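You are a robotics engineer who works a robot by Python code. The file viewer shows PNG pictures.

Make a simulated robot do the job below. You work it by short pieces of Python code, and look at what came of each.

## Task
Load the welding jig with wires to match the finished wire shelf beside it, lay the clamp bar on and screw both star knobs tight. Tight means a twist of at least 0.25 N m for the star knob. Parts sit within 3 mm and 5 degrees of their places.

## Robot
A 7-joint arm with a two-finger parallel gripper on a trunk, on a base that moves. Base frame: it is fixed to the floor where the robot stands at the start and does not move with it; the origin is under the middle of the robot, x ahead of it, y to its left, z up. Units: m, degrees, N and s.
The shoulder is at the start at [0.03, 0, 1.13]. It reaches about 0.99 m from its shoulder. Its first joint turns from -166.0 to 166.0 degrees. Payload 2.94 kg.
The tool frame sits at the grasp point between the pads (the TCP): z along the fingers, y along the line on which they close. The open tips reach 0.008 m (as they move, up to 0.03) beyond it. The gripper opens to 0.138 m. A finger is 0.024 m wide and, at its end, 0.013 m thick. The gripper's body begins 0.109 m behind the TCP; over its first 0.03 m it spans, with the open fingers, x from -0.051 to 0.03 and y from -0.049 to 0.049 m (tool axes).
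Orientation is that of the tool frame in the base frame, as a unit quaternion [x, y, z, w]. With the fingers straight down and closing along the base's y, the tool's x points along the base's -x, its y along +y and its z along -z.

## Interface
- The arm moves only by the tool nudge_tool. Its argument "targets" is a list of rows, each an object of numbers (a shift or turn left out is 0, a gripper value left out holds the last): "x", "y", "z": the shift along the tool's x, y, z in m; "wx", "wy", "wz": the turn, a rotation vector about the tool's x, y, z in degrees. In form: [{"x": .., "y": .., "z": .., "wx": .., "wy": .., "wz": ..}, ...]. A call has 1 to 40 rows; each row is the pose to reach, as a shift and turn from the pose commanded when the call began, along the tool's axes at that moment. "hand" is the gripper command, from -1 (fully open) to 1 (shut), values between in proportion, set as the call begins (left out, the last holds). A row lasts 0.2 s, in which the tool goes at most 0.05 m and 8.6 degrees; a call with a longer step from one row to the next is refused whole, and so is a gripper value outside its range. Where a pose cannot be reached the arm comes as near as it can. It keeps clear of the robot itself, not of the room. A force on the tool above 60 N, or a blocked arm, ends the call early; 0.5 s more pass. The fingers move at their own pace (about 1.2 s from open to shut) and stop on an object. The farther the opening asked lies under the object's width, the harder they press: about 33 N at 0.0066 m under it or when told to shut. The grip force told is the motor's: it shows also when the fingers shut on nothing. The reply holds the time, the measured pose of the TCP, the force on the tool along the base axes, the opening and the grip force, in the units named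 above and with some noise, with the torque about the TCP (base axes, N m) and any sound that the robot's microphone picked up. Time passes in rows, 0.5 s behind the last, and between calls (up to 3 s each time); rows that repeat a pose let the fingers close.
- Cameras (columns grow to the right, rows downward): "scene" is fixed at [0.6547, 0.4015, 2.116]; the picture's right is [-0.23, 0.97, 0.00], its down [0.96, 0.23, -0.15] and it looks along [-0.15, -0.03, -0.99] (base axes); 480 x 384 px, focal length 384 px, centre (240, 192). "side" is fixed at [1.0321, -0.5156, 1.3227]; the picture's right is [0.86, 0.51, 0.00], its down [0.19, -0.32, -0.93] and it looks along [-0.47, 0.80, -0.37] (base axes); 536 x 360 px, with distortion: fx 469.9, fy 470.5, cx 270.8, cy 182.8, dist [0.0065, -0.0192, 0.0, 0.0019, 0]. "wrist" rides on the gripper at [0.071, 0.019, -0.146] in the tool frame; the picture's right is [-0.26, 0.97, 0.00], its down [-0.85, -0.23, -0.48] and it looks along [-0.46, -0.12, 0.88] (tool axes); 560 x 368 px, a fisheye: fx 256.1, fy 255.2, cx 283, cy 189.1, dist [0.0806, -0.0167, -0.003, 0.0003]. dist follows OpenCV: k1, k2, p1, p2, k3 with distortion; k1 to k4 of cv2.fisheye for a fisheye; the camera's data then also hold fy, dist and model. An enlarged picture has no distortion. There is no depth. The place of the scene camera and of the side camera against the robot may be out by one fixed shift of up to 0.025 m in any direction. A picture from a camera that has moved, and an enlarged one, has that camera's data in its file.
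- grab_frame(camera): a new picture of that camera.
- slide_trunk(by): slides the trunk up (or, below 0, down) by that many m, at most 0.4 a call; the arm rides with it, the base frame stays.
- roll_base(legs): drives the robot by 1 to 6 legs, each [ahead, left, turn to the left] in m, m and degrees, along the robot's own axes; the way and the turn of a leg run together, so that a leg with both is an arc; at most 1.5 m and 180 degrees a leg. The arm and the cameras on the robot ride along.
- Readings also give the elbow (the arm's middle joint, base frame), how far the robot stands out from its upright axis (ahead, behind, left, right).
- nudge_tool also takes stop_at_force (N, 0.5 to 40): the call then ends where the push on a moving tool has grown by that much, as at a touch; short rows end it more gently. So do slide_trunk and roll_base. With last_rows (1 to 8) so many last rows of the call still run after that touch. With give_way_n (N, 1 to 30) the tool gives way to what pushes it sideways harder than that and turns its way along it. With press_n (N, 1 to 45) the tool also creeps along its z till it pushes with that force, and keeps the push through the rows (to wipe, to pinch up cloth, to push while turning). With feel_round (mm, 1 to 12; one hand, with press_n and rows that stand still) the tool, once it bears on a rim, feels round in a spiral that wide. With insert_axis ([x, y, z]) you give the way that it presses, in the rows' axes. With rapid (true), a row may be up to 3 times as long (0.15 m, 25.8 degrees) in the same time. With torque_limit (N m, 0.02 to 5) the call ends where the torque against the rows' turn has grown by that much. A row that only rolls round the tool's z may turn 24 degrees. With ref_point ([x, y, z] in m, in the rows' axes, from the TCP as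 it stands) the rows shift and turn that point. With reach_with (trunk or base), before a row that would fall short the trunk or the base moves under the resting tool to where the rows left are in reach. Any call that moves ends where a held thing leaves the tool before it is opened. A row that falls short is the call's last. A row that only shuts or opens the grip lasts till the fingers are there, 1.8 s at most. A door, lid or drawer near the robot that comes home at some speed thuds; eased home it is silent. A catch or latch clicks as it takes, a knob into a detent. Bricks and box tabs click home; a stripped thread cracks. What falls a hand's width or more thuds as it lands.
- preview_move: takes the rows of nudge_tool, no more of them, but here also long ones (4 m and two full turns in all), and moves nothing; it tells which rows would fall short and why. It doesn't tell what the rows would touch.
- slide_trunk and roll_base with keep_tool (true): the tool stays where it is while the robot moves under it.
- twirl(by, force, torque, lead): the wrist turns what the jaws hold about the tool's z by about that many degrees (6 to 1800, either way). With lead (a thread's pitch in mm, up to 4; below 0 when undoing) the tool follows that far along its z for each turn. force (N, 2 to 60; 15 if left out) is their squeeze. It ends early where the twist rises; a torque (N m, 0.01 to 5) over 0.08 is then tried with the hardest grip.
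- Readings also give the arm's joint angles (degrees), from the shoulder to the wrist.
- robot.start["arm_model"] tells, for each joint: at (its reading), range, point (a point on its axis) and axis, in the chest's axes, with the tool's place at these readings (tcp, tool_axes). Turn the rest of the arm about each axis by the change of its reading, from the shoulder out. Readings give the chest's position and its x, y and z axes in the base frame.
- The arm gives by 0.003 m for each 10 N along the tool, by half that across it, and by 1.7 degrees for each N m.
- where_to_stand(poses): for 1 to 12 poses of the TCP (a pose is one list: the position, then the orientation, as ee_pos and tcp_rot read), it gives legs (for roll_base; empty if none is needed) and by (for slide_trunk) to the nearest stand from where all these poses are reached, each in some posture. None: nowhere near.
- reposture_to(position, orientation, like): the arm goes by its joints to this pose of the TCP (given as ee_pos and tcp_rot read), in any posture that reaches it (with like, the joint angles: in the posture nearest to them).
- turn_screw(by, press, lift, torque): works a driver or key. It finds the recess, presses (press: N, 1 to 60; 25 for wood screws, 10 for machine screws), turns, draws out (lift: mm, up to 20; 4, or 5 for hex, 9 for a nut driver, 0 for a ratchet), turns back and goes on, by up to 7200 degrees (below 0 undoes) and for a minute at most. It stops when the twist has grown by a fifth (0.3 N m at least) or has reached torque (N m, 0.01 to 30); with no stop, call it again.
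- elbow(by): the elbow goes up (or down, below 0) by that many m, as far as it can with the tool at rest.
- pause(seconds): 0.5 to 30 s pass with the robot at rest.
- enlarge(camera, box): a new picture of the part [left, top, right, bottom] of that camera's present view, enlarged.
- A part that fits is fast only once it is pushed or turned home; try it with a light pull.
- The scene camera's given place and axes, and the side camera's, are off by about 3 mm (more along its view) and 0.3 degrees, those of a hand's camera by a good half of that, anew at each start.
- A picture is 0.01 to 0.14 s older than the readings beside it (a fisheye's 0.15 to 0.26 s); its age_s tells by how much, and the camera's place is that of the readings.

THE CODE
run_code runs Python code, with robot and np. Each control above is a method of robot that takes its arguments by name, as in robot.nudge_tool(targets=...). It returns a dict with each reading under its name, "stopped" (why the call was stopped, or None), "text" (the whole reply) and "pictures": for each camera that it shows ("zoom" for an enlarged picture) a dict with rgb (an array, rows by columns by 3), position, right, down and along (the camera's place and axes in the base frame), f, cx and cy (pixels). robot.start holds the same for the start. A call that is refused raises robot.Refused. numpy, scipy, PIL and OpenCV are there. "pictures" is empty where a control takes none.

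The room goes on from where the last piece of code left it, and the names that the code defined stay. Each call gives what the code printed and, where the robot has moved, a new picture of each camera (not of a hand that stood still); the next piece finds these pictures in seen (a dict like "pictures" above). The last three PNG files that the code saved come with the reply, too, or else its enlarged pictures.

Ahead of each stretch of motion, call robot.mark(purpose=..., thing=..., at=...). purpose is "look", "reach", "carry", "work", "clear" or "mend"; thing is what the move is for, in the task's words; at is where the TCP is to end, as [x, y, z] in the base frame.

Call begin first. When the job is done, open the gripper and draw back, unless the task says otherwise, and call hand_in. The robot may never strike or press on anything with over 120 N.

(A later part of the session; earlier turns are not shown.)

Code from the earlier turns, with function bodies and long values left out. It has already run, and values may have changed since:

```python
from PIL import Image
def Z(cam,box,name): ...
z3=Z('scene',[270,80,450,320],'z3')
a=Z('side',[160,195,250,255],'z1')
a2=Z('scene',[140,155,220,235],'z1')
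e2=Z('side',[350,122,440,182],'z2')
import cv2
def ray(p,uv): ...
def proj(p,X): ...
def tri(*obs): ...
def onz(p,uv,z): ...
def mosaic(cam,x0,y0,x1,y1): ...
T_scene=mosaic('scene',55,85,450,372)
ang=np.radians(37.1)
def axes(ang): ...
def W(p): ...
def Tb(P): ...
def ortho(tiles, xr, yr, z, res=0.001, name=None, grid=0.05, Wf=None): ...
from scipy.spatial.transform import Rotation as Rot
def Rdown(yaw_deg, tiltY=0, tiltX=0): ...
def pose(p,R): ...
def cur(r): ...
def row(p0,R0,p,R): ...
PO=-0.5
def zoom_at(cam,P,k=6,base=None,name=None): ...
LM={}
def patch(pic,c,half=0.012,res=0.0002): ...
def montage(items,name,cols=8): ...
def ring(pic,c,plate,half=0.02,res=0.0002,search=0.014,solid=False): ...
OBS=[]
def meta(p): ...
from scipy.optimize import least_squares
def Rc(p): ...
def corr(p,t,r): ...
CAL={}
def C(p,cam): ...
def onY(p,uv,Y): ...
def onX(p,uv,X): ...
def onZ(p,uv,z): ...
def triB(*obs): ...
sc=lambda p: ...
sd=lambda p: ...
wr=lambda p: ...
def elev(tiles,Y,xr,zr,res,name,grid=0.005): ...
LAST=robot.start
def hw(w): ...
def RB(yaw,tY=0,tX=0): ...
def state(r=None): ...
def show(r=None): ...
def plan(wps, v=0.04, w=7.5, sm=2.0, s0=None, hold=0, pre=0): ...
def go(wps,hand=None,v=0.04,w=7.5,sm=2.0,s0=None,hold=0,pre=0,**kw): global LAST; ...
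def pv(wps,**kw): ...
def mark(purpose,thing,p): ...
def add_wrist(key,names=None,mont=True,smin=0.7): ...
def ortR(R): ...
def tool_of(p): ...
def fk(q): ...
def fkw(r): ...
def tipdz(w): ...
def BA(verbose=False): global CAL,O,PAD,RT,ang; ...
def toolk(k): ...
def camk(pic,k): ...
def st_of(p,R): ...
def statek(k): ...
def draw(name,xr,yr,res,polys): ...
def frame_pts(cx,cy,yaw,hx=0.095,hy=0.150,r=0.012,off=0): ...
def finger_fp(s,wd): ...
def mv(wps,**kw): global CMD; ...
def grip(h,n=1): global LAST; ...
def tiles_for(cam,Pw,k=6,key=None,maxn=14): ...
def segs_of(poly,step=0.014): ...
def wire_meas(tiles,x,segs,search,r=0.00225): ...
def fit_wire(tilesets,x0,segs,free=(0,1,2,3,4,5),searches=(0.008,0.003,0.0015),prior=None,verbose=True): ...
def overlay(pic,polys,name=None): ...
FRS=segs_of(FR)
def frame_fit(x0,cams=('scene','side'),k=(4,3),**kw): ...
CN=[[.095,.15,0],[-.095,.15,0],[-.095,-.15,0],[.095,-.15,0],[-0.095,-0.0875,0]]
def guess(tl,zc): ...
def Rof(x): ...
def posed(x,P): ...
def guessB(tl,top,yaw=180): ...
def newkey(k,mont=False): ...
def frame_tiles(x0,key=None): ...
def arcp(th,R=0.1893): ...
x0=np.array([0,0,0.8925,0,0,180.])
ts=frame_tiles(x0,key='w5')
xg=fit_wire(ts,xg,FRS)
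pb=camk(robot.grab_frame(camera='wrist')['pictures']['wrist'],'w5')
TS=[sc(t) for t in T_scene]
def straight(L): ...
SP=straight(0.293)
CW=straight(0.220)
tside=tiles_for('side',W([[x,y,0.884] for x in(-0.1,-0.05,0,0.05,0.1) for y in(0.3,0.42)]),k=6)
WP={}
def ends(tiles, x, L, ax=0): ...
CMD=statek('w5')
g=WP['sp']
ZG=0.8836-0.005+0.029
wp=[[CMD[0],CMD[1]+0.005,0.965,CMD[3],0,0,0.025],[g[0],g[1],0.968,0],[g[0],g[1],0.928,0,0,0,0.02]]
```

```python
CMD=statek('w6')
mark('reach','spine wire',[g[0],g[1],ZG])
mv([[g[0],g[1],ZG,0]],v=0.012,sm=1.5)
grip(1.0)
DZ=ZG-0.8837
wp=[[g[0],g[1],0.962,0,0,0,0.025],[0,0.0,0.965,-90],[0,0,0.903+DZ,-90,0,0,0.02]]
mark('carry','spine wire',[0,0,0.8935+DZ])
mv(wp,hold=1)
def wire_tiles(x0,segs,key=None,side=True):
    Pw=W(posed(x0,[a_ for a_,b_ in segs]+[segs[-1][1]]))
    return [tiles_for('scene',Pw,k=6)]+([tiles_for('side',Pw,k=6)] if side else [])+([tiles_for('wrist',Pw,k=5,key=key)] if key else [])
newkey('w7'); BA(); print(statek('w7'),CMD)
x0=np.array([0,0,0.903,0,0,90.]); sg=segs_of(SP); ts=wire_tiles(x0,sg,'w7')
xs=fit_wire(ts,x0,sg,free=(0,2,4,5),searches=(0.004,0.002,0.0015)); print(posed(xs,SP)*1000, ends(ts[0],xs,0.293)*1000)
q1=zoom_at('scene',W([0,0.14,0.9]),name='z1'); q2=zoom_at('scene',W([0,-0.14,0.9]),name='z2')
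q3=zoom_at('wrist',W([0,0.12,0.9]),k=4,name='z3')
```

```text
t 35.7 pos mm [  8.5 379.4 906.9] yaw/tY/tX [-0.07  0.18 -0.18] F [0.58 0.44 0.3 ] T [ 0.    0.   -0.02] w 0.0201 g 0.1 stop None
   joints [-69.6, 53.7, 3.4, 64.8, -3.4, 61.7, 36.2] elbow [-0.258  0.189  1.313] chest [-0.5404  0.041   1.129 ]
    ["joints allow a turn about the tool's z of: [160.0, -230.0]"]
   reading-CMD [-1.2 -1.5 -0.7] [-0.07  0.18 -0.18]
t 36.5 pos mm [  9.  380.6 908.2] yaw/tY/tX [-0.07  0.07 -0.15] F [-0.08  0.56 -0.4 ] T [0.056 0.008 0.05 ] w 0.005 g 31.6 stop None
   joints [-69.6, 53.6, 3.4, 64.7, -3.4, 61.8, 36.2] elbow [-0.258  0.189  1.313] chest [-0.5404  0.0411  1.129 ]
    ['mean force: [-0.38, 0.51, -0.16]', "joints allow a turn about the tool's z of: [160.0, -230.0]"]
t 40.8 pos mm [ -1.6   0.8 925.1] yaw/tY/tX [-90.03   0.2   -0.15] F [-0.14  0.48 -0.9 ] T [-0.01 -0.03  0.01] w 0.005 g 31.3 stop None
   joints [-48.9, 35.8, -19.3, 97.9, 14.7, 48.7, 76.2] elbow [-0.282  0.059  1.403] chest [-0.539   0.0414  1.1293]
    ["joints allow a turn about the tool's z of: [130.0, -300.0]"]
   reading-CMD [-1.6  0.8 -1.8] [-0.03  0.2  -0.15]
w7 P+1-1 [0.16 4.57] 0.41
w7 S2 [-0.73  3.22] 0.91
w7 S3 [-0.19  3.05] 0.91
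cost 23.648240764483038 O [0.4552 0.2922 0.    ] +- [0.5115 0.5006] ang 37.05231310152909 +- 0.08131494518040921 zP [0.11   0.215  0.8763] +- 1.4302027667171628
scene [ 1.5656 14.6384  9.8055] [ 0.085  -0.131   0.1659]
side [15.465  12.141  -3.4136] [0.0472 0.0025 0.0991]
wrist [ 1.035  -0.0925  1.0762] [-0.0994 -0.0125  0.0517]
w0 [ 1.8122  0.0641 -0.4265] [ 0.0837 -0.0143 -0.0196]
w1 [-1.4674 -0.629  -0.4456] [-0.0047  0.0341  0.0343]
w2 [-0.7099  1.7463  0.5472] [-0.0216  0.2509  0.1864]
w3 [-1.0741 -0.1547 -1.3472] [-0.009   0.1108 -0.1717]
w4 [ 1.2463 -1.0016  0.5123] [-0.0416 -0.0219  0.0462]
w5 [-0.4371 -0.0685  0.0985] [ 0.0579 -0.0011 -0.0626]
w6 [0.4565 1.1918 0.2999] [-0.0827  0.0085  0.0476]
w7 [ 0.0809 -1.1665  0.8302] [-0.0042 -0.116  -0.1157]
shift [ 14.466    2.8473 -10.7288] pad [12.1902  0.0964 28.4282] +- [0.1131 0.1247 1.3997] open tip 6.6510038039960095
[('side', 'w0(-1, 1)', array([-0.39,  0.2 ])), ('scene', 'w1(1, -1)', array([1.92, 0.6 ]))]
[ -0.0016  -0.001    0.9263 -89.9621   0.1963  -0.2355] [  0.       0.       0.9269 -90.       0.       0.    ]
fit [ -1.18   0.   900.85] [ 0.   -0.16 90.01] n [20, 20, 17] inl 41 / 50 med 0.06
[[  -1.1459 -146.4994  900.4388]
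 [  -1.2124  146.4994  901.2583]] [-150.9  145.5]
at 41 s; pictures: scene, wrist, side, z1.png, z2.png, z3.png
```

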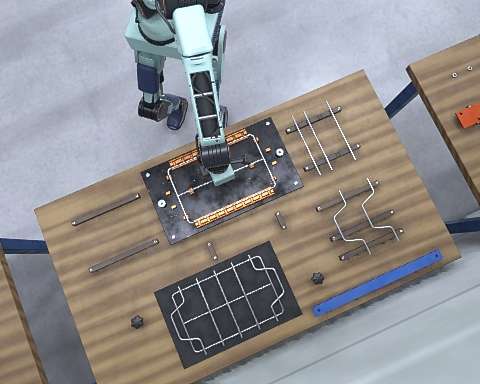

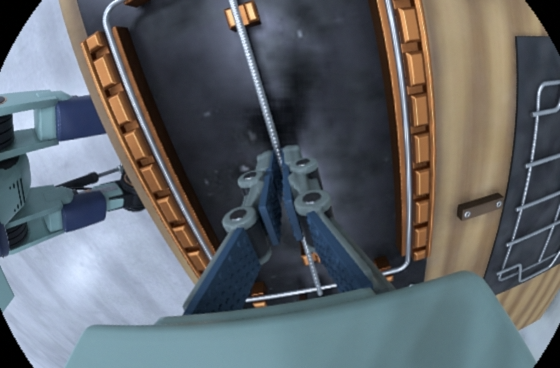

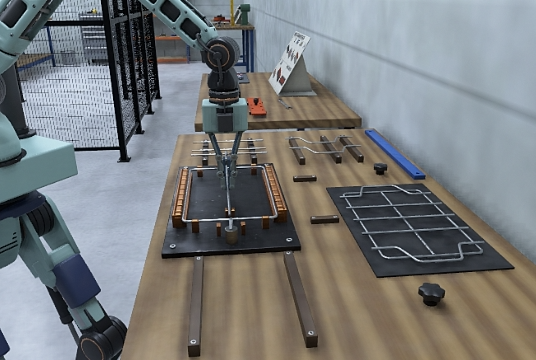

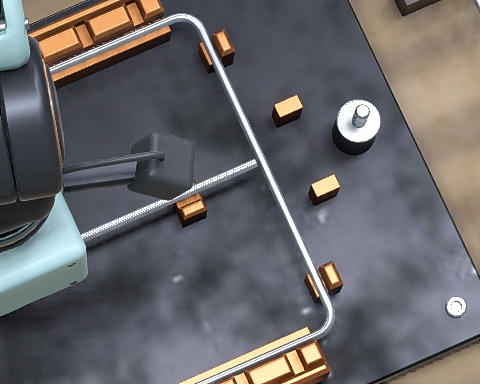

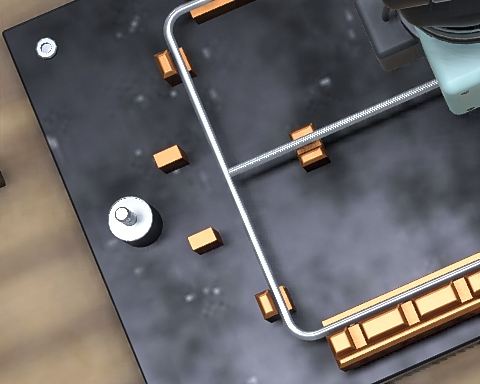

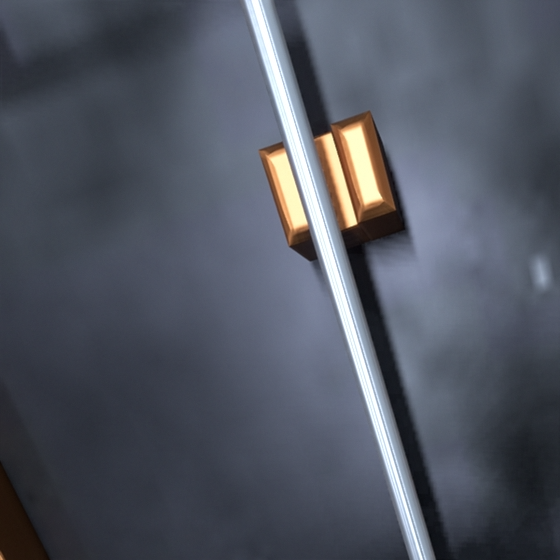

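```python
CMD=statek('w7'); d=np.array([0.0013,0.0006,0.8940-xs[2]])
tg=np.r_[CMD[:3]+d,CMD[3:]]
mark('carry','spine wire',tg)
mv([[tg[0],tg[1],CMD[2]-0.001,*tg[3:],0.003],[*tg,0.004]],sm=1.2)
mark('clear','spine wire',tg)
grip(hw(0.020))
x0=np.array([0,0,0.8937,0,0,90.]); ts=wire_tiles(x0,sg)
xs=fit_wire(ts,x0,sg,free=(0,2,4,5),searches=(0.004,0.002,0.0015)); print(posed(xs,SP)*1000)
q1=zoom_at('scene',W([0,0.14,0.9]),name='z1'); q2=zoom_at('side',W([0,-0.12,0.9]),name='z2')
q3=zoom_at('wrist',W([0,-0.14,0.9]),k=6,name='z3')
```

```text
t 41.8 pos mm [ -0.6  -0.2 918.7] yaw/tY/tX [-90.03   0.31  -0.1 ] F [ 1.1  0.8 -0.5] T [-0.056  0.042 -0.03 ] w 0.005 g 31.2 stop None
   joints [-48.7, 36.5, -19.1, 97.8, 14.9, 48.0, 76.1] elbow [-0.277  0.061  1.401] chest [-0.5392  0.0413  1.1293]
    ["joints allow a turn about the tool's z of: [130.0, -300.0]"]
   reading-CMD [-0.3  0.2 -0.7] [-0.07  0.11  0.13]
t 42.3 pos mm [ -0.4  -0.3 918.6] yaw/tY/tX [-90.03   0.15  -0.31] F [-0.16 -0.38  0.8 ] T [-0.016 -0.038 -0.01 ] w 0.0201 g 0.1 stop None
   joints [-48.8, 36.5, -19.1, 97.8, 14.9, 48.0, 76.2] elbow [-0.277  0.061  1.401] chest [-0.5392  0.0412  1.1293]
    ['mean force: [-0.02, 0.6, -0.24]', "joints allow a turn about the tool's z of: [130.0, -300.0]"]
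fit [  0.01   0.   892.38] [ 0.   -0.07 90.04] n [20, 20] inl 34 / 35 med 0.06
[[   0.1031 -146.4998  892.1922]
 [  -0.0846  146.4998  892.5708]]
at 42 s; pictures: scene, wrist, side, z1.png, z2.png, z3.png
```

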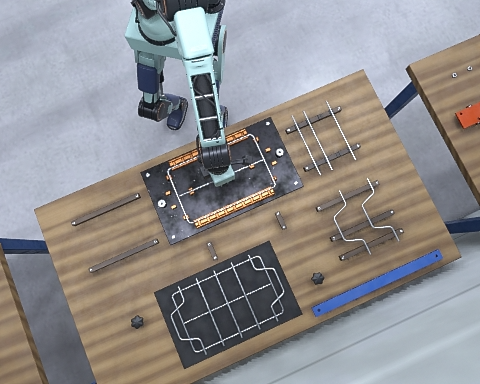

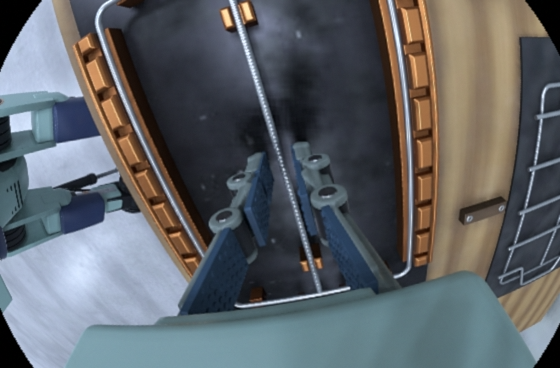

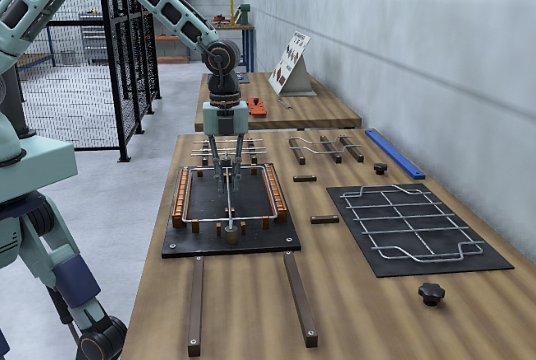

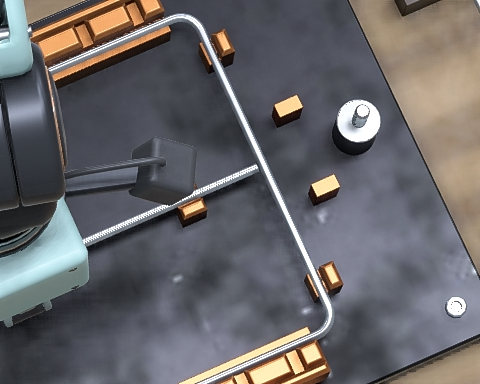

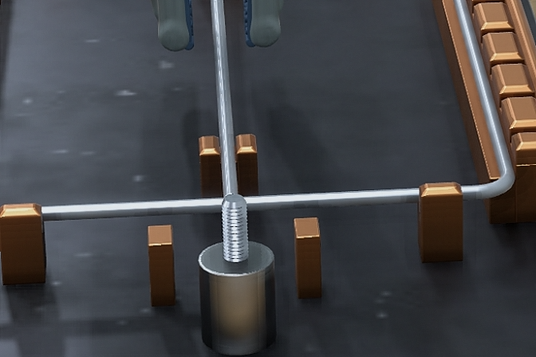

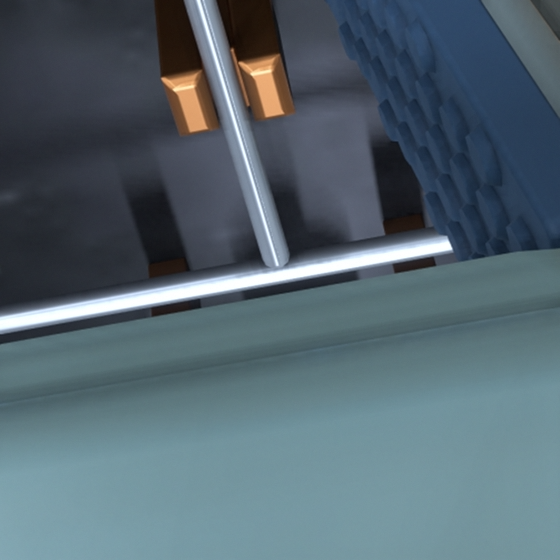

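```python
KN=[7]
def locate(quiet=True):
    # true tool pose from the hand camera's view of the screw heads
    import io,contextlib
    KN[0]+=1; k='w%d'%KN[0]
    with contextlib.redirect_stdout(io.StringIO()): newkey(k)
    ob=[o for o in OBS if o[0]==k]; CAL['wk'][k]=np.zeros(6)
    def f(e):
        CAL['wk'][k]=e; r=[]
        for _,n,p,uv in ob:
            q=camk(p,k); P=W(LM[n]); v=P-q['position']; zc=v@q['along']
            r+=list((proj(q,P)[0]-uv)/p['f']*zc*zc/np.linalg.norm(v)/0.0002)
        return np.r_[r,e[:3]/0.0012,e[3:]/np.radians(0.15)]
    s=least_squares(f,np.zeros(6),x_scale=1e-3,loss='soft_l1',f_scale=2); CAL['wk'][k]=s.x
    st_=statek(k); st_[3]+=360*np.round((CMD[3]-st_[3])/360)
    print(k,[o[1] for o in ob],'cost %.1f'%s.cost,'true',np.round(st_[:3]*1000,1),np.round(st_[3:],2),'true-CMD',np.round((st_-CMD)[:3]*1000,1))
    return k,st_
XO=0.022; sgc=segs_of(CW)
def fetch_cross(n,slot):
    global CMD
    g=WP[n]; gx=g[0]+XO
    wp=[[CMD[0],CMD[1],0.958,CMD[3],0,0,0.025],[gx,g[1],0.962,0],[gx,g[1],0.925,0,0,0,0.025],[gx,g[1],ZG,0,0,0,0.012]]
    mark('reach','cross wire',[gx,g[1],ZG]); mv(wp,hand=hw(0.020))
    k,s=locate(); CMD=s
    if np.abs(s[:3]-[gx,g[1],ZG]).max()>0.0015: mv([[gx,g[1],ZG,0]],sm=0.5)
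    grip(1.0)
    ox,dz=CMD[0]-g[0],CMD[2]-0.8837
    wp=[[CMD[0],CMD[1],0.960,CMD[3],0,0,0.025],[ox,slot,0.960,CMD[3]],[ox,slot,0.9085+dz,CMD[3],0,0,0.02]]
    mark('carry','cross wire',[ox,slot,0.898+dz]); mv(wp,hold=1)
    k,s=locate(); CMD=s
    x0=np.array([s[0]-ox,s[1],s[2]-dz,0,0,s[3]]); ts=wire_tiles(x0,sgc,k)
    xs=fit_wire(ts,x0,sgc,free=(1,2,4,5),searches=(0.003,0.002,0.0015)); print('pred',x0,'\n',posed(xs,CW)*1000,'ends',ends(ts[0],xs,0.22)*1000)
    return xs,k,ts
xs,k,ts=fetch_cross('c1',-0.06)
q1=zoom_at('scene',W([0.10,-0.06,0.9]),name='z1'); q3=zoom_at('wrist',W([-0.09,-0.06,0.9]),k=5,name='z3')
```

```text
t 46.7 pos mm [ 31.5 296.7 907.2] yaw/tY/tX [ 0.14 -0.51  0.29] F [ 0.04 -0.28  0.2 ] T [ 0.004  0.022 -0.01 ] w 0.0201 g 0.1 stop None
   joints [-61.3, 50.0, 3.7, 71.9, -2.9, 58.5, 28.1] elbow [-0.244  0.15   1.336] chest [-0.5392  0.0412  1.1293]
    ["joints allow a turn about the tool's z of: [170.0, -230.0]"]
   reading-CMD [-0.3 -0.1 -0.4] [ 0.14 -0.51  0.29]
w8 ['P-1+1', 'W0', 'W3'] cost 3.9 true [ 32.5 297.  908.4] [-0.3  -0.49  0.26] true-CMD [0.8 0.3 0.8]
t 47.4 pos mm [ 31.4 296.6 907. ] yaw/tY/tX [ 0.14 -0.51  0.29] F [ 0.36 -0.52 -0.8 ] T [ 0.016 -0.012 -0.02 ] w 0.0046 g 30.6 stop None
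   joints [-61.3, 50.0, 3.8, 71.9, -2.9, 58.5, 28.1] elbow [-0.244  0.15   1.336] chest [-0.5392  0.0412  1.1293]
    ['mean force: [-0.16, 0.0, -0.01]', "joints allow a turn about the tool's z of: [170.0, -230.0]"]
t 50.7 pos mm [ 22.2 -60.6 933.6] yaw/tY/tX [-0.07  0.    0.  ] F [-0.84 -0.12 -0.3 ] T [0.02 0.01 0.  ] w 0.0046 g 31.3 stop None
   joints [-28.0, 37.7, 0.3, 90.4, -0.2, 51.8, -8.8] elbow [-0.273 -0.017  1.394] chest [-0.5392  0.0412  1.1294]
    ["joints allow a turn about the tool's z of: [220.0, -200.0]"]
   reading-CMD [-0.6 -0.6  0.4] [0.23 0.   0.  ]
w9 ['P-1-1', 'P+1-1', 'P+1+1', 'F0', 'F2', 'H5', 'S0', 'S1', 'S3'] cost 3.5 true [ 22.8 -60.6 935.2] [ 0.18 -0.06  0.2 ] true-CMD [-0.  -0.6  2. ]
fit [ -0.01 -60.24 908.64] [ 0.   -0.27  0.65] n [15, 15, 13] inl 23 / 31 med 0.14
pred [-0.     -0.0606  0.9105  0.      0.      0.1765] 
 [[-109.9979  -61.4808  908.1237]
 [ 109.9857  -58.9974  909.1611]] ends [-103.9  110.6]
at 51 s; pictures: scene, wrist, side, z1.png, z3.png
```

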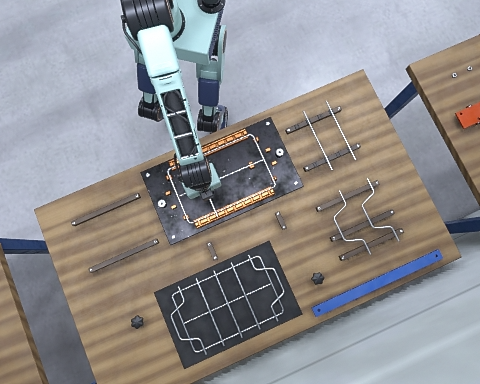

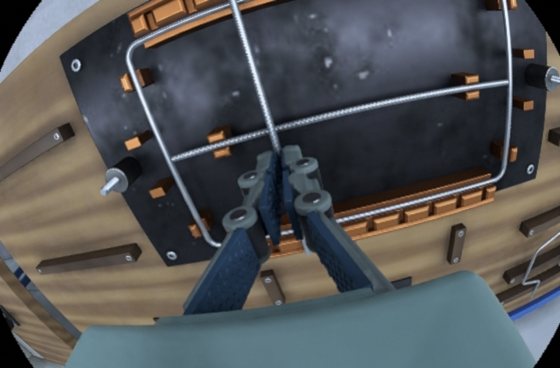

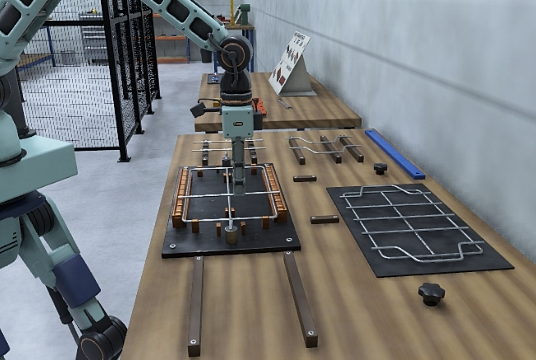

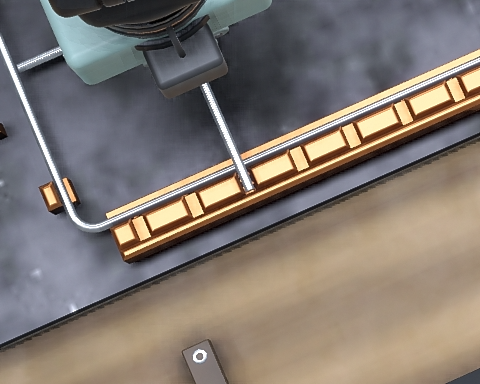

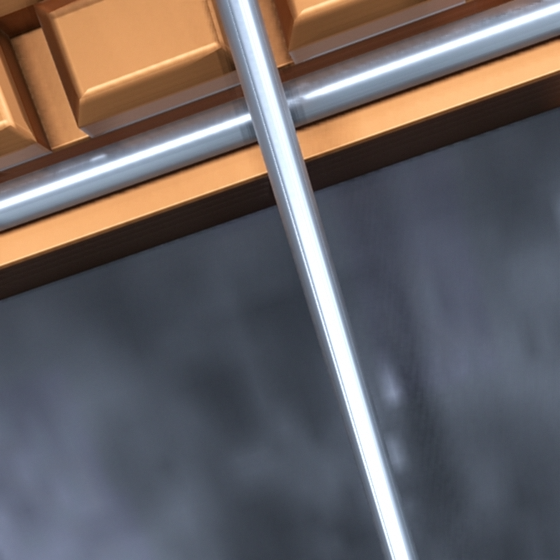

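```python
def endviews(ts,xs,L,name,slot):
    its=[]
    for tl,nm in zip(ts,['scene','side','wrist']):
        for sg_ in(-1,1):
            c_=posed(xs,[sg_*(L/2-0.008),0,0]); im=ortho(tl,(c_[0]-0.02,c_[0]+0.02-1e-9),(c_[1]-0.02,c_[1]+0.02-1e-9),c_[2],0.0002).copy()
            for o in(-0.00225,0.00225):
                P=posed(xs,[[sg_*(L/2-0.025),o,0],[sg_*L/2,o,0]]); q=[(int(round((c_[1]+0.02-p_[1])/0.0002)),int(round((c_[0]+0.02-p_[0])/0.0002))) for p_ in P]; cv2.line(im,q[0],q[1],(255,0,0),1)
            its.append((im,nm+str(sg_)))
    montage(its,name,6)
endviews(ts,xs,0.22,'o1',-0.06)
for sub in([0,1],[0,2],[1,2]): fit_wire([ts[i] for i in sub],xs,sgc,free=(1,2,4,5),searches=(0.002,0.0015))
```

```text
fit [ -0.01 -59.7  908.4 ] [ 0.   -0.43  0.27] n [15, 15] inl 15 / 18 med 0.07
fit [ -0.01 -61.05 899.42] [0.   0.67 0.94] n [15, 13] inl 11 / 18 med 0.32
fit [ -0.01 -60.18 908.61] [ 0.   -0.25  0.7 ] n [15, 13] inl 21 / 27 med 0.07
at 51 s; pictures: o1.png
```

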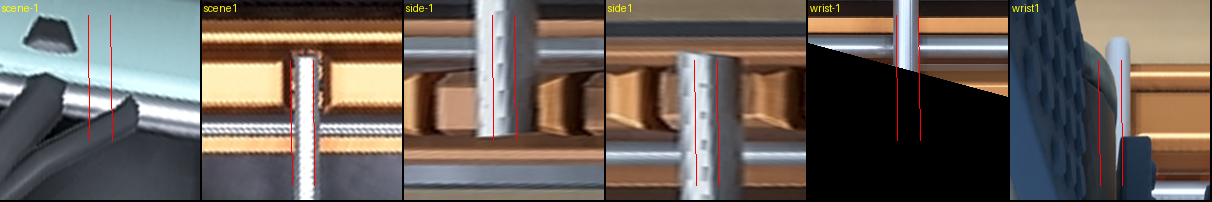

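```python
def set_wire(xs,want,thing='cross wire',opening=0.020):
    # want: X,Y,z,yaw of the wire's centre
    dyaw=want[3]-xs[5]; Rz=Rot.from_euler('z',dyaw,degrees=True).as_matrix()
    tg=np.r_[np.array(want[:3])+Rz@(CMD[:3]-xs[:3]),CMD[3]+dyaw,CMD[4:]]
    mark('carry',thing,tg)
    mv([[tg[0],tg[1],CMD[2]-0.0015,*tg[3:],0.003],[*tg,0.004]],sm=1.2)
    mark('clear',thing,tg); grip(hw(opening))
def check_cross(slot):
    x0=np.array([0,slot,0.898,0,0,0.]); ts=wire_tiles(x0,sgc)
    x=fit_wire(ts,x0,sgc,free=(1,2,4,5),searches=(0.003,0.002,0.0015)); print('seated',posed(x,CW)*1000); return x
xs=np.array([0.0005,-0.0597,0.9084,0,0,0.27])
set_wire(xs,[0,-0.06,0.8985,0]); check_cross(-0.06)
q1=zoom_at('side',W([0.10,-0.06,0.9]),name='z1'); q2=zoom_at('side',W([-0.10,-0.06,0.9]),name='z2')
```

```text
t 51.8 pos mm [ 21.1 -60.9 923.4] yaw/tY/tX [-0.33 -0.25 -0.04] F [-0.92  0.44  1.3 ] T [0.001 0.25  0.07 ] w 0.0046 g 31.2 stop None
   joints [-28.0, 38.6, 0.2, 90.5, -0.2, 51.2, -8.4] elbow [-0.265 -0.014  1.392] chest [-0.5392  0.0412  1.1294]
    ["joints allow a turn about the tool's z of: [220.0, -200.0]"]
   reading-CMD [-1.1  0.1 -1.9] [-0.23 -0.19 -0.24]
t 52.4 pos mm [ 21.4 -61.4 923.8] yaw/tY/tX [-0.33  0.14 -0.29] F [-0.28  0.46 -0.3 ] T [ 0.054 -0.028  0.01 ] w 0.0199 g 0.1 stop None
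   joints [-28.2, 38.4, 0.1, 90.9, -0.3, 50.5, -8.2] elbow [-0.266 -0.015  1.388] chest [-0.5393  0.0412  1.1294]
    ['mean force: [0.36, -0.11, 0.2]', "joints allow a turn about the tool's z of: [220.0, -200.0]"]
fit [  0.   -60.97 898.8 ] [ 0.   -0.15 -0.01] n [15, 15] inl 16 / 17 med 0.12
seated [[-109.9996  -60.9487  898.5032]
 [ 109.9996  -60.9991  899.0881]]
at 52 s; pictures: scene, wrist, side, z1.png, z2.png
```

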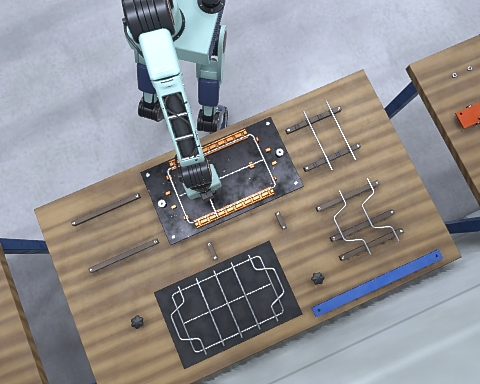

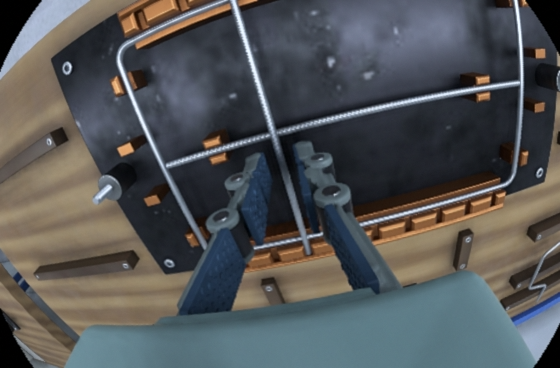

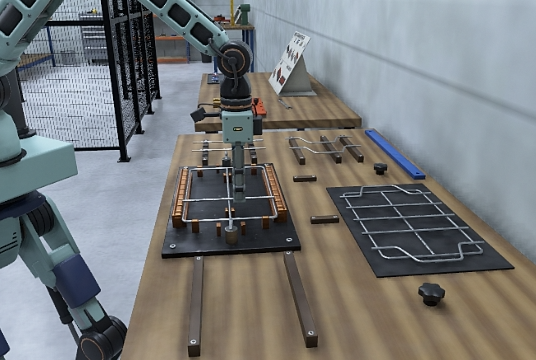

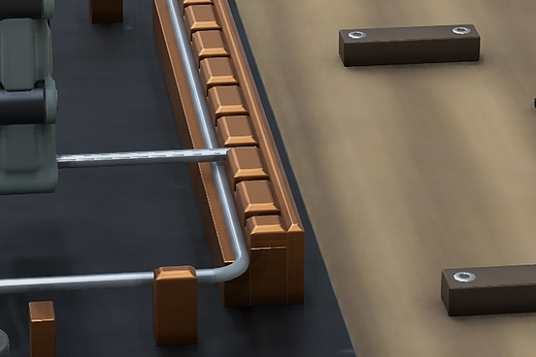

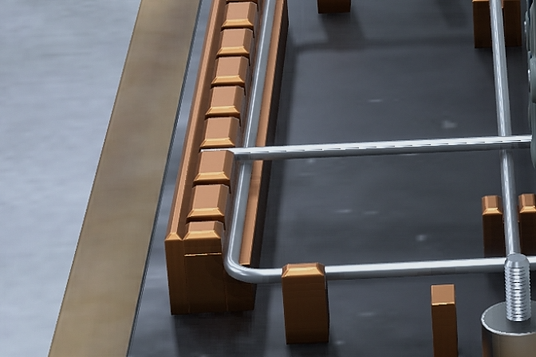

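```python
def fetch_cross(n,slot,prev=None):
    global CMD
    g=WP[n]; gx=g[0]+XO
    wp=[[CMD[0],CMD[1],0.958,CMD[3],0,0,0.025],[gx,g[1],0.962,0],[gx,g[1],0.925,0,0,0,0.025],[gx,g[1],ZG,0,0,0,0.012]]
    mark('reach','cross wire',[gx,g[1],ZG]); mv(wp,hand=hw(0.020))
    if prev is not None:
        x=check_cross(prev); ts=wire_tiles(x,sgc); endviews(ts,x,0.22,'o2',prev); print(ends(ts[0],x,0.22)*1000)
    k,s=locate(); CMD=s
    if np.abs(s[:3]-[gx,g[1],ZG]).max()>0.002: mv([[gx,g[1],ZG,0]],sm=0.5)
    grip(1.0)
    ox,dz=CMD[0]-g[0],CMD[2]-0.8837
    wp=[[CMD[0],CMD[1],0.960,CMD[3],0,0,0.025],[ox,slot,0.960,0],[ox,slot,0.9085+dz,0,0,0,0.02]]
    mark('carry','cross wire',[ox,slot,0.898+dz]); mv(wp,hold=1)
    x0=np.array([0,slot,0.9085,0,0,0]); ts=wire_tiles(x0,sgc)
    xs=fit_wire(ts,x0,sgc,free=(1,2,4,5),searches=(0.004,0.002,0.0015)); print(posed(xs,CW)*1000,'ends',ends(ts[0],xs,0.22)*1000)
    k,s=locate(); ts.append(tiles_for('wrist',W(posed(xs,[[-0.11,0,0],[-0.1,0,0],[0.1,0,0]])),k=5,key=k))
    endviews(ts,xs,0.22,'o1',slot)
    return xs,k,ts
xs,k,ts=fetch_cross('c2',0.0,-0.06)
q3=zoom_at('wrist',W([-0.09,0.0,0.9]),k=5,name='z3')
```

```text
t 56.1 pos mm [ 36.4 338.9 905.1] yaw/tY/tX [-0.33  0.14 -0.29] F [ 0.18 -1.26  0.4 ] T [0.002 0.036 0.   ] w 0.0199 g 0.0 stop None
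   joints [-65.1, 54.0, 3.6, 64.5, -3.6, 61.6, 32.3] elbow [-0.246  0.17   1.314] chest [-0.5391  0.0412  1.1294]
    ["joints allow a turn about the tool's z of: [160.0, -230.0]"]
   reading-CMD [ 4.6 -0.  -2.5] [-0.33  0.14 -0.29]
fit [  0.   -60.67 898.74] [ 0.   -0.19 -0.23] n [15, 15] inl 26 / 30 med 0.06
seated [[-109.9985  -60.2233  898.3785]
 [ 109.9985  -61.1249  899.0935]]
[-110.9  114.4]
w10 ['P-1+1', 'P+1+1', 'W0', 'W3'] cost 3.7 true [ 35.  340.  907.4] [-0.31 -0.06 -0.21] true-CMD [ 3.2  1.1 -0.2]
t 56.8 pos mm [ 32.1 338.4 905.1] yaw/tY/tX [0.14 0.43 0.22] F [-0.42  0.44 -0.1 ] T [-0.004 -0.022  0.   ] w 0.0199 g 0.2 stop None
   joints [-65.0, 52.9, 3.8, 66.7, -3.5, 60.2, 31.9] elbow [-0.245  0.171  1.32 ] chest [-0.539   0.0412  1.1294]
    ["joints allow a turn about the tool's z of: [160.0, -230.0]"]
   reading-CMD [ 0.3 -0.5 -2.5] [0.14 0.43 0.22]
t 57.5 pos mm [ 32.1 338.5 905. ] yaw/tY/tX [-0.07  0.29  0.14] F [ 0.14 -0.48  0.2 ] T [0.034 0.012 0.03 ] w 0.0048 g 31.0 stop None
   joints [-65.0, 52.9, 3.8, 66.6, -3.5, 60.2, 32.0] elbow [-0.245  0.171  1.32 ] chest [-0.5392  0.0412  1.1294]
    ['mean force: [0.01, 0.05, -0.05]', "joints allow a turn about the tool's z of: [160.0, -230.0]"]
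t 60.6 pos mm [ 20.8  -2.1 926.9] yaw/tY/tX [-0.07  0.33 -0.11] F [-0. -1.  0.] T [ 0.008 -0.006  0.03 ] w 0.0048 g 31.4 stop None
   joints [-33.8, 36.9, 0.9, 92.6, -0.9, 50.2, -2.0] elbow [-0.272  0.009  1.393] chest [-0.539   0.0412  1.1289]
    ["joints allow a turn about the tool's z of: [220.0, -210.0]"]
   reading-CMD [-1.2 -2.1 -5.5] [-0.07  0.33 -0.11]
fit [  0.    -1.92 906.86] [ 0.   -0.09 -0.02] n [15, 15] inl 17 / 18 med 0.04
[[-109.9998   -1.8811  906.6822]
 [ 109.9998   -1.9614  907.0424]] ends [-108.1  115.2]
w11 ['P-1-1', 'P+1-1', 'P+1+1', 'F0', 'F2', 'W1', 'H5', 'S0', 'S1'] cost 3.4 true [ 21.   -1.8 931.5] [0.12 0.17 0.03] true-CMD [-1.  -1.8 -0.9]
at 61 s; pictures: scene, wrist, side, o2.png, o1.png, z3.png
```

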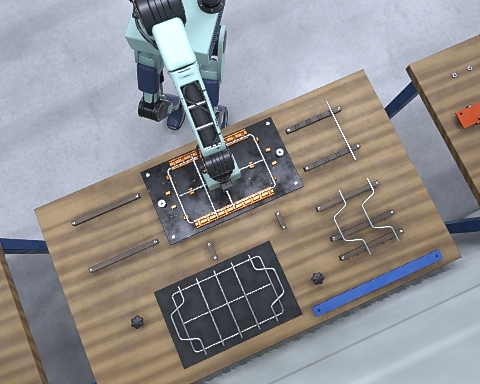

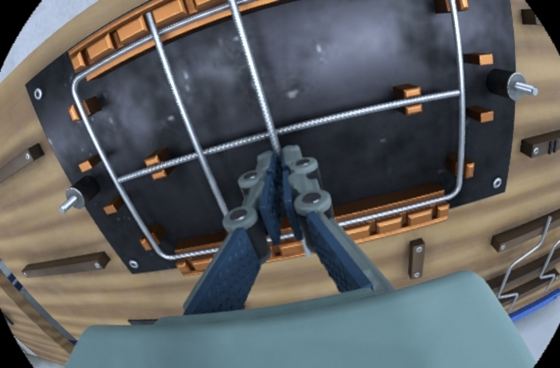

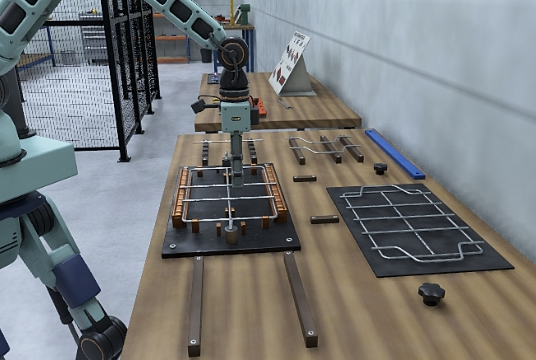

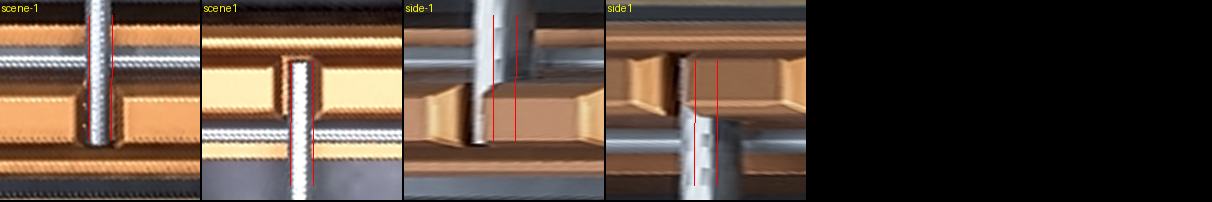

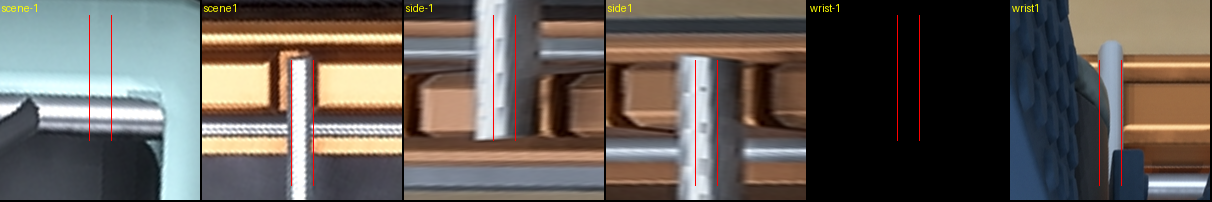

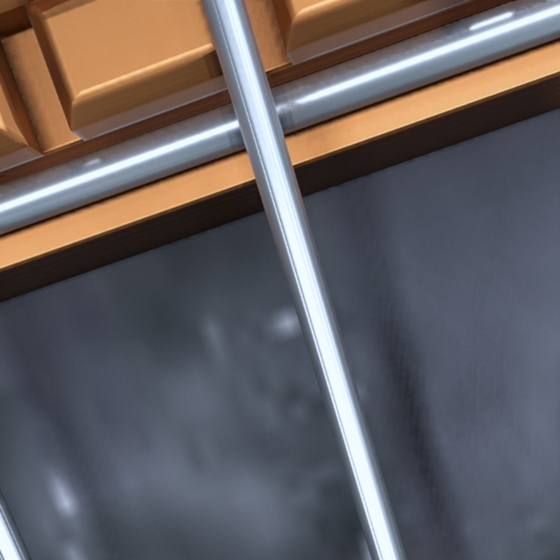

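```python
xs[0]=0.0004
set_wire(xs,[0,0.0,0.8992,0]); check_cross(0.0)
xs,k,ts=fetch_cross('c3',0.06,0.0)
q3=zoom_at('wrist',W([-0.09,0.06,0.9]),k=5,name='z3')
```

```text
t 61.7 pos mm [ 19.8   1.1 921.2] yaw/tY/tX [-0.07  0.29 -0.22] F [ 0.05 -2.92 -0.4 ] T [-0.058  0.056  0.   ] w 0.0048 g 30.9 stop None
   joints [-34.1, 37.5, 0.9, 92.9, -1.0, 49.3, -1.6] elbow [-0.267  0.008  1.394] chest [-0.5391  0.041   1.1288]
    ["joints allow a turn about the tool's z of: [210.0, -210.0]"]
   reading-CMD [-1.8 -0.8 -3.5] [-0.09  0.29 -0.22]
t 62.3 pos mm [ 20.1   1.1 921.1] yaw/tY/tX [0.03 0.4  0.11] F [ 0.28  0.04 -0.5 ] T [-0.008  0.006  0.04 ] w 0.0198 g 0.1 stop None
   joints [-33.9, 37.5, 1.1, 93.0, -0.7, 49.2, -1.8] elbow [-0.267  0.008  1.394] chest [-0.5391  0.0413  1.1289]
    ['mean force: [0.11, -0.58, 0.08]', "joints allow a turn about the tool's z of: [210.0, -210.0]"]
fit [  0.    -1.66 899.31] [0.   0.25 1.15] n [15, 15] inl 18 / 20 med 0.15
seated [[-109.9768   -3.8599  899.7933]
 [ 109.9768    0.548   898.8186]]
t 66.0 pos mm [ 31.1 422.9 903.2] yaw/tY/tX [-0.07  0.36 -0.  ] F [ 0.54 -0.78  0.4 ] T [-0.002  0.014  0.01 ] w 0.0198 g 0.1 stop None
   joints [-71.7, 62.4, 4.0, 48.1, -3.9, 69.3, 37.9] elbow [-0.243  0.217  1.265] chest [-0.5392  0.0412  1.1289]
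    ["joints allow a turn about the tool's z of: [150.0, -220.0]"]
   reading-CMD [-0.7 -0.1 -4.4] [-0.07  0.36 -0.  ]
fit [  0.    -0.13 898.87] [ 0.  -0.1  0. ] n [15, 15] inl 27 / 30 med 0.05
seated [[-109.9998   -0.1353  898.6852]
 [ 109.9998   -0.1287  899.0639]]
[-110.7  114.4]
w12 ['P+1+1', 'W1', 'W2', 'W3'] cost 1.3 true [ 30.9 422.1 905.4] [0.1  0.24 0.07] true-CMD [-0.8 -0.9 -2.2]
t 66.6 pos mm [ 32.3 421.9 906.4] yaw/tY/tX [ 0.04  0.36 -0.  ] F [ 0.1 -0.2  0.7] T [-0.024 -0.032 -0.02 ] w 0.0198 g 0.0 stop None
   joints [-71.6, 62.5, 4.0, 47.4, -3.9, 69.9, 37.8] elbow [-0.238  0.215  1.263] chest [-0.5391  0.0413  1.1289]
    ["joints allow a turn about the tool's z of: [150.0, -220.0]"]
   reading-CMD [ 0.6 -1.1 -1.2] [ 0.04  0.36 -0.  ]
t 67.4 pos mm [ 32.2 421.9 906.2] yaw/tY/tX [ 0.04  0.36 -0.  ] F [-0.52  0.14  0.4 ] T [ 0.01 -0.02  0.02] w 0.0048 g 31.2 stop None
   joints [-71.7, 62.5, 4.0, 47.4, -3.9, 69.8, 37.8] elbow [-0.238  0.215  1.263] chest [-0.5392  0.0412  1.1289]
    ['mean force: [0.0, -0.01, -0.13]', "joints allow a turn about the tool's z of: [150.0, -220.0]"]
t 70.7 pos mm [ 20.5  58.4 933.3] yaw/tY/tX [ 0.03 -0.15 -0.07] F [-0.  -0.5 -0.6] T [ 0.    0.   -0.01] w 0.0048 g 30.9 stop None
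   joints [-39.8, 37.0, 1.6, 91.7, -1.4, 51.4, 4.8] elbow [-0.27   0.036  1.398] chest [-0.5392  0.0412  1.1294]
    ["joints allow a turn about the tool's z of: [210.0, -220.0]"]
   reading-CMD [-1.5 -1.6  0.9] [ 0.03 -0.15 -0.07]
fit [  0.    58.2  910.01] [0.   0.53 0.44] n [15, 15] inl 17 / 20 med 0.09
[[-109.992    57.3528  911.0329]
 [ 109.992    59.0483  908.9827]] ends [-114.2  109.4]
w13 ['P+1-1', 'P+1+1', 'F0', 'W1', 'H5'] cost 4.1 true [ 22.5  59.7 935.4] [ 0.04 -0.08 -0.1 ] true-CMD [ 0.5 -0.3  3. ]
at 71 s; pictures: scene, wrist, side, o2.png, o1.png, z3.png
```

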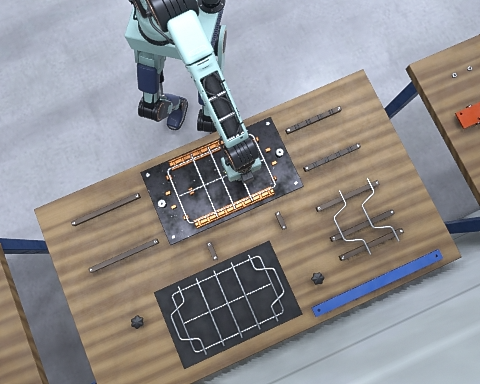

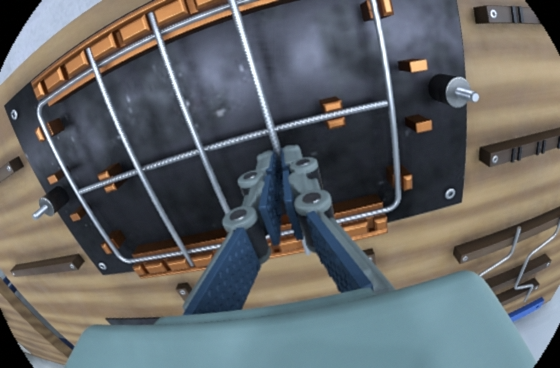

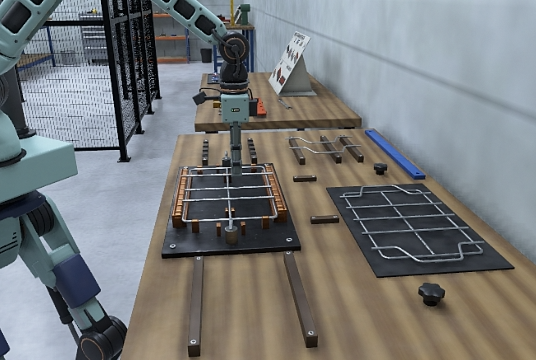

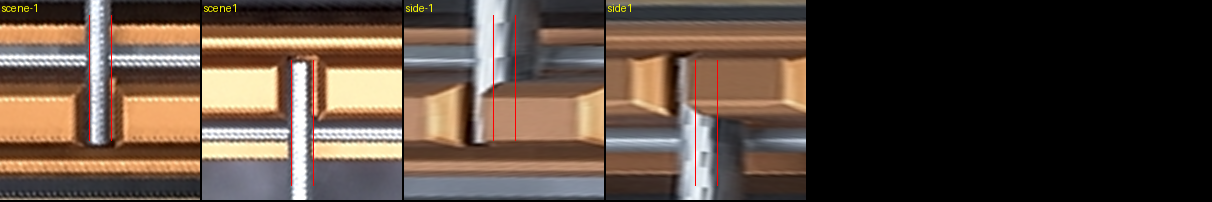

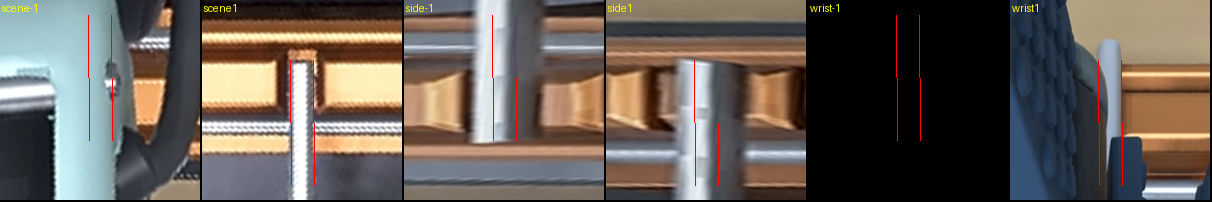

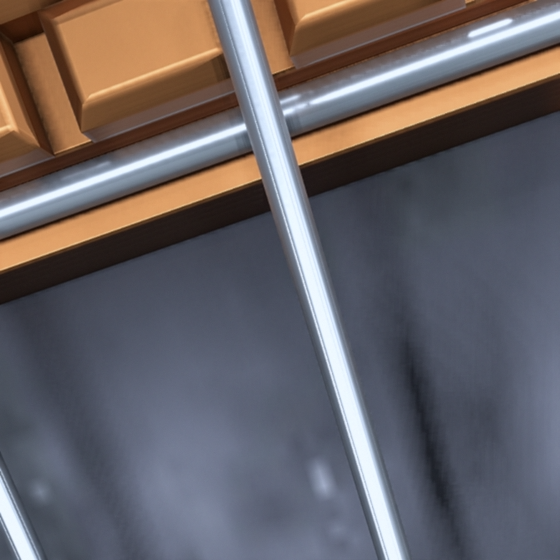

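```python
xs=np.array([-0.0003,0.0591,0.9097,0,0,0])
set_wire(xs,[0,0.06,0.8992,0]); check_cross(0.06)
q1=zoom_at('side',W([0.10,0.03,0.9]),name='z1'); q2=zoom_at('side',W([-0.10,0.03,0.9]),name='z2')
TS=[sc(t) for t in T_scene]
# bar, knobs, bench edge in the refined frame
print('bar hole',triB((sc(z3),(222,368)),(sd(e2),(402,304))),triB((sc(z3),(410,281.5)),(sd(e2),(121,54))))
_=ortho(TS,(0.17,0.55),(0.07,0.56),0.8735,0.0004,'o1',0.02)
for Y in(0.0,0.3):
    im=ortho(TS,(-0.17,-0.13),(Y-0.1-0.02,Y-0.1+0.02),0.8615,0.0002).astype(float).mean(1); gg=np.diff(im[:,2]-im[:,0]); print('edge',-0.13-0.0002*gg.argmax())
print(LAST['robot x, y, heading'],Tb([*LAST['robot x, y, heading'][:2],0]),LAST['stands out'],np.degrees(ang))
```

```text
t 72.0 pos mm [ 19.8  59.1 922. ] yaw/tY/tX [-0.07  0.4  -0.25] F [ 0.6 -0.7  1.4] T [-0.046 -0.128  0.04 ] w 0.0048 g 31.2 stop None
   joints [-40.1, 37.8, 1.5, 92.5, -1.6, 49.4, 5.3] elbow [-0.268  0.038  1.393] chest [-0.5394  0.0411  1.1295]
    ["joints allow a turn about the tool's z of: [210.0, -220.0]"]
   reading-CMD [-2.5 -1.8  0.1] [-0.07  0.4  -0.25]
t 72.7 pos mm [ 21.1  59.5 921.4] yaw/tY/tX [ 0.04  0.18 -0.18] F [-0.42  0.44 -0.5 ] T [-0.014 -0.002 -0.04 ] w 0.0201 g 0.1 stop None
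   joints [-40.0, 37.8, 1.6, 92.5, -1.4, 49.5, 5.1] elbow [-0.268  0.038  1.393] chest [-0.5394  0.0413  1.1294]
    ['mean force: [0.78, -0.43, 0.68]', "joints allow a turn about the tool's z of: [210.0, -220.0]"]
fit [  0.    56.91 899.88] [0.   0.85 2.47] n [15, 15] inl 19 / 26 med 0.29
seated [[-109.8856   52.1692  901.5132]
 [ 109.8856   61.6559  898.2485]]
bar hole (array([499.0895, 110.065 , 873.1077]), [0.2, 0.2]) (array([500.1824, 520.2737, 873.1992]), [0.1, 0.1])
edge -0.15860000000000002
edge -0.1584
[-0.0022, 0.0002, 0.1] [-0.541   0.0426  0.    ] [0.488, 0.283, 0.409, 0.283] 37.05231310152909
at 73 s; pictures: scene, wrist, side, z1.png, z2.png, o1.png
```

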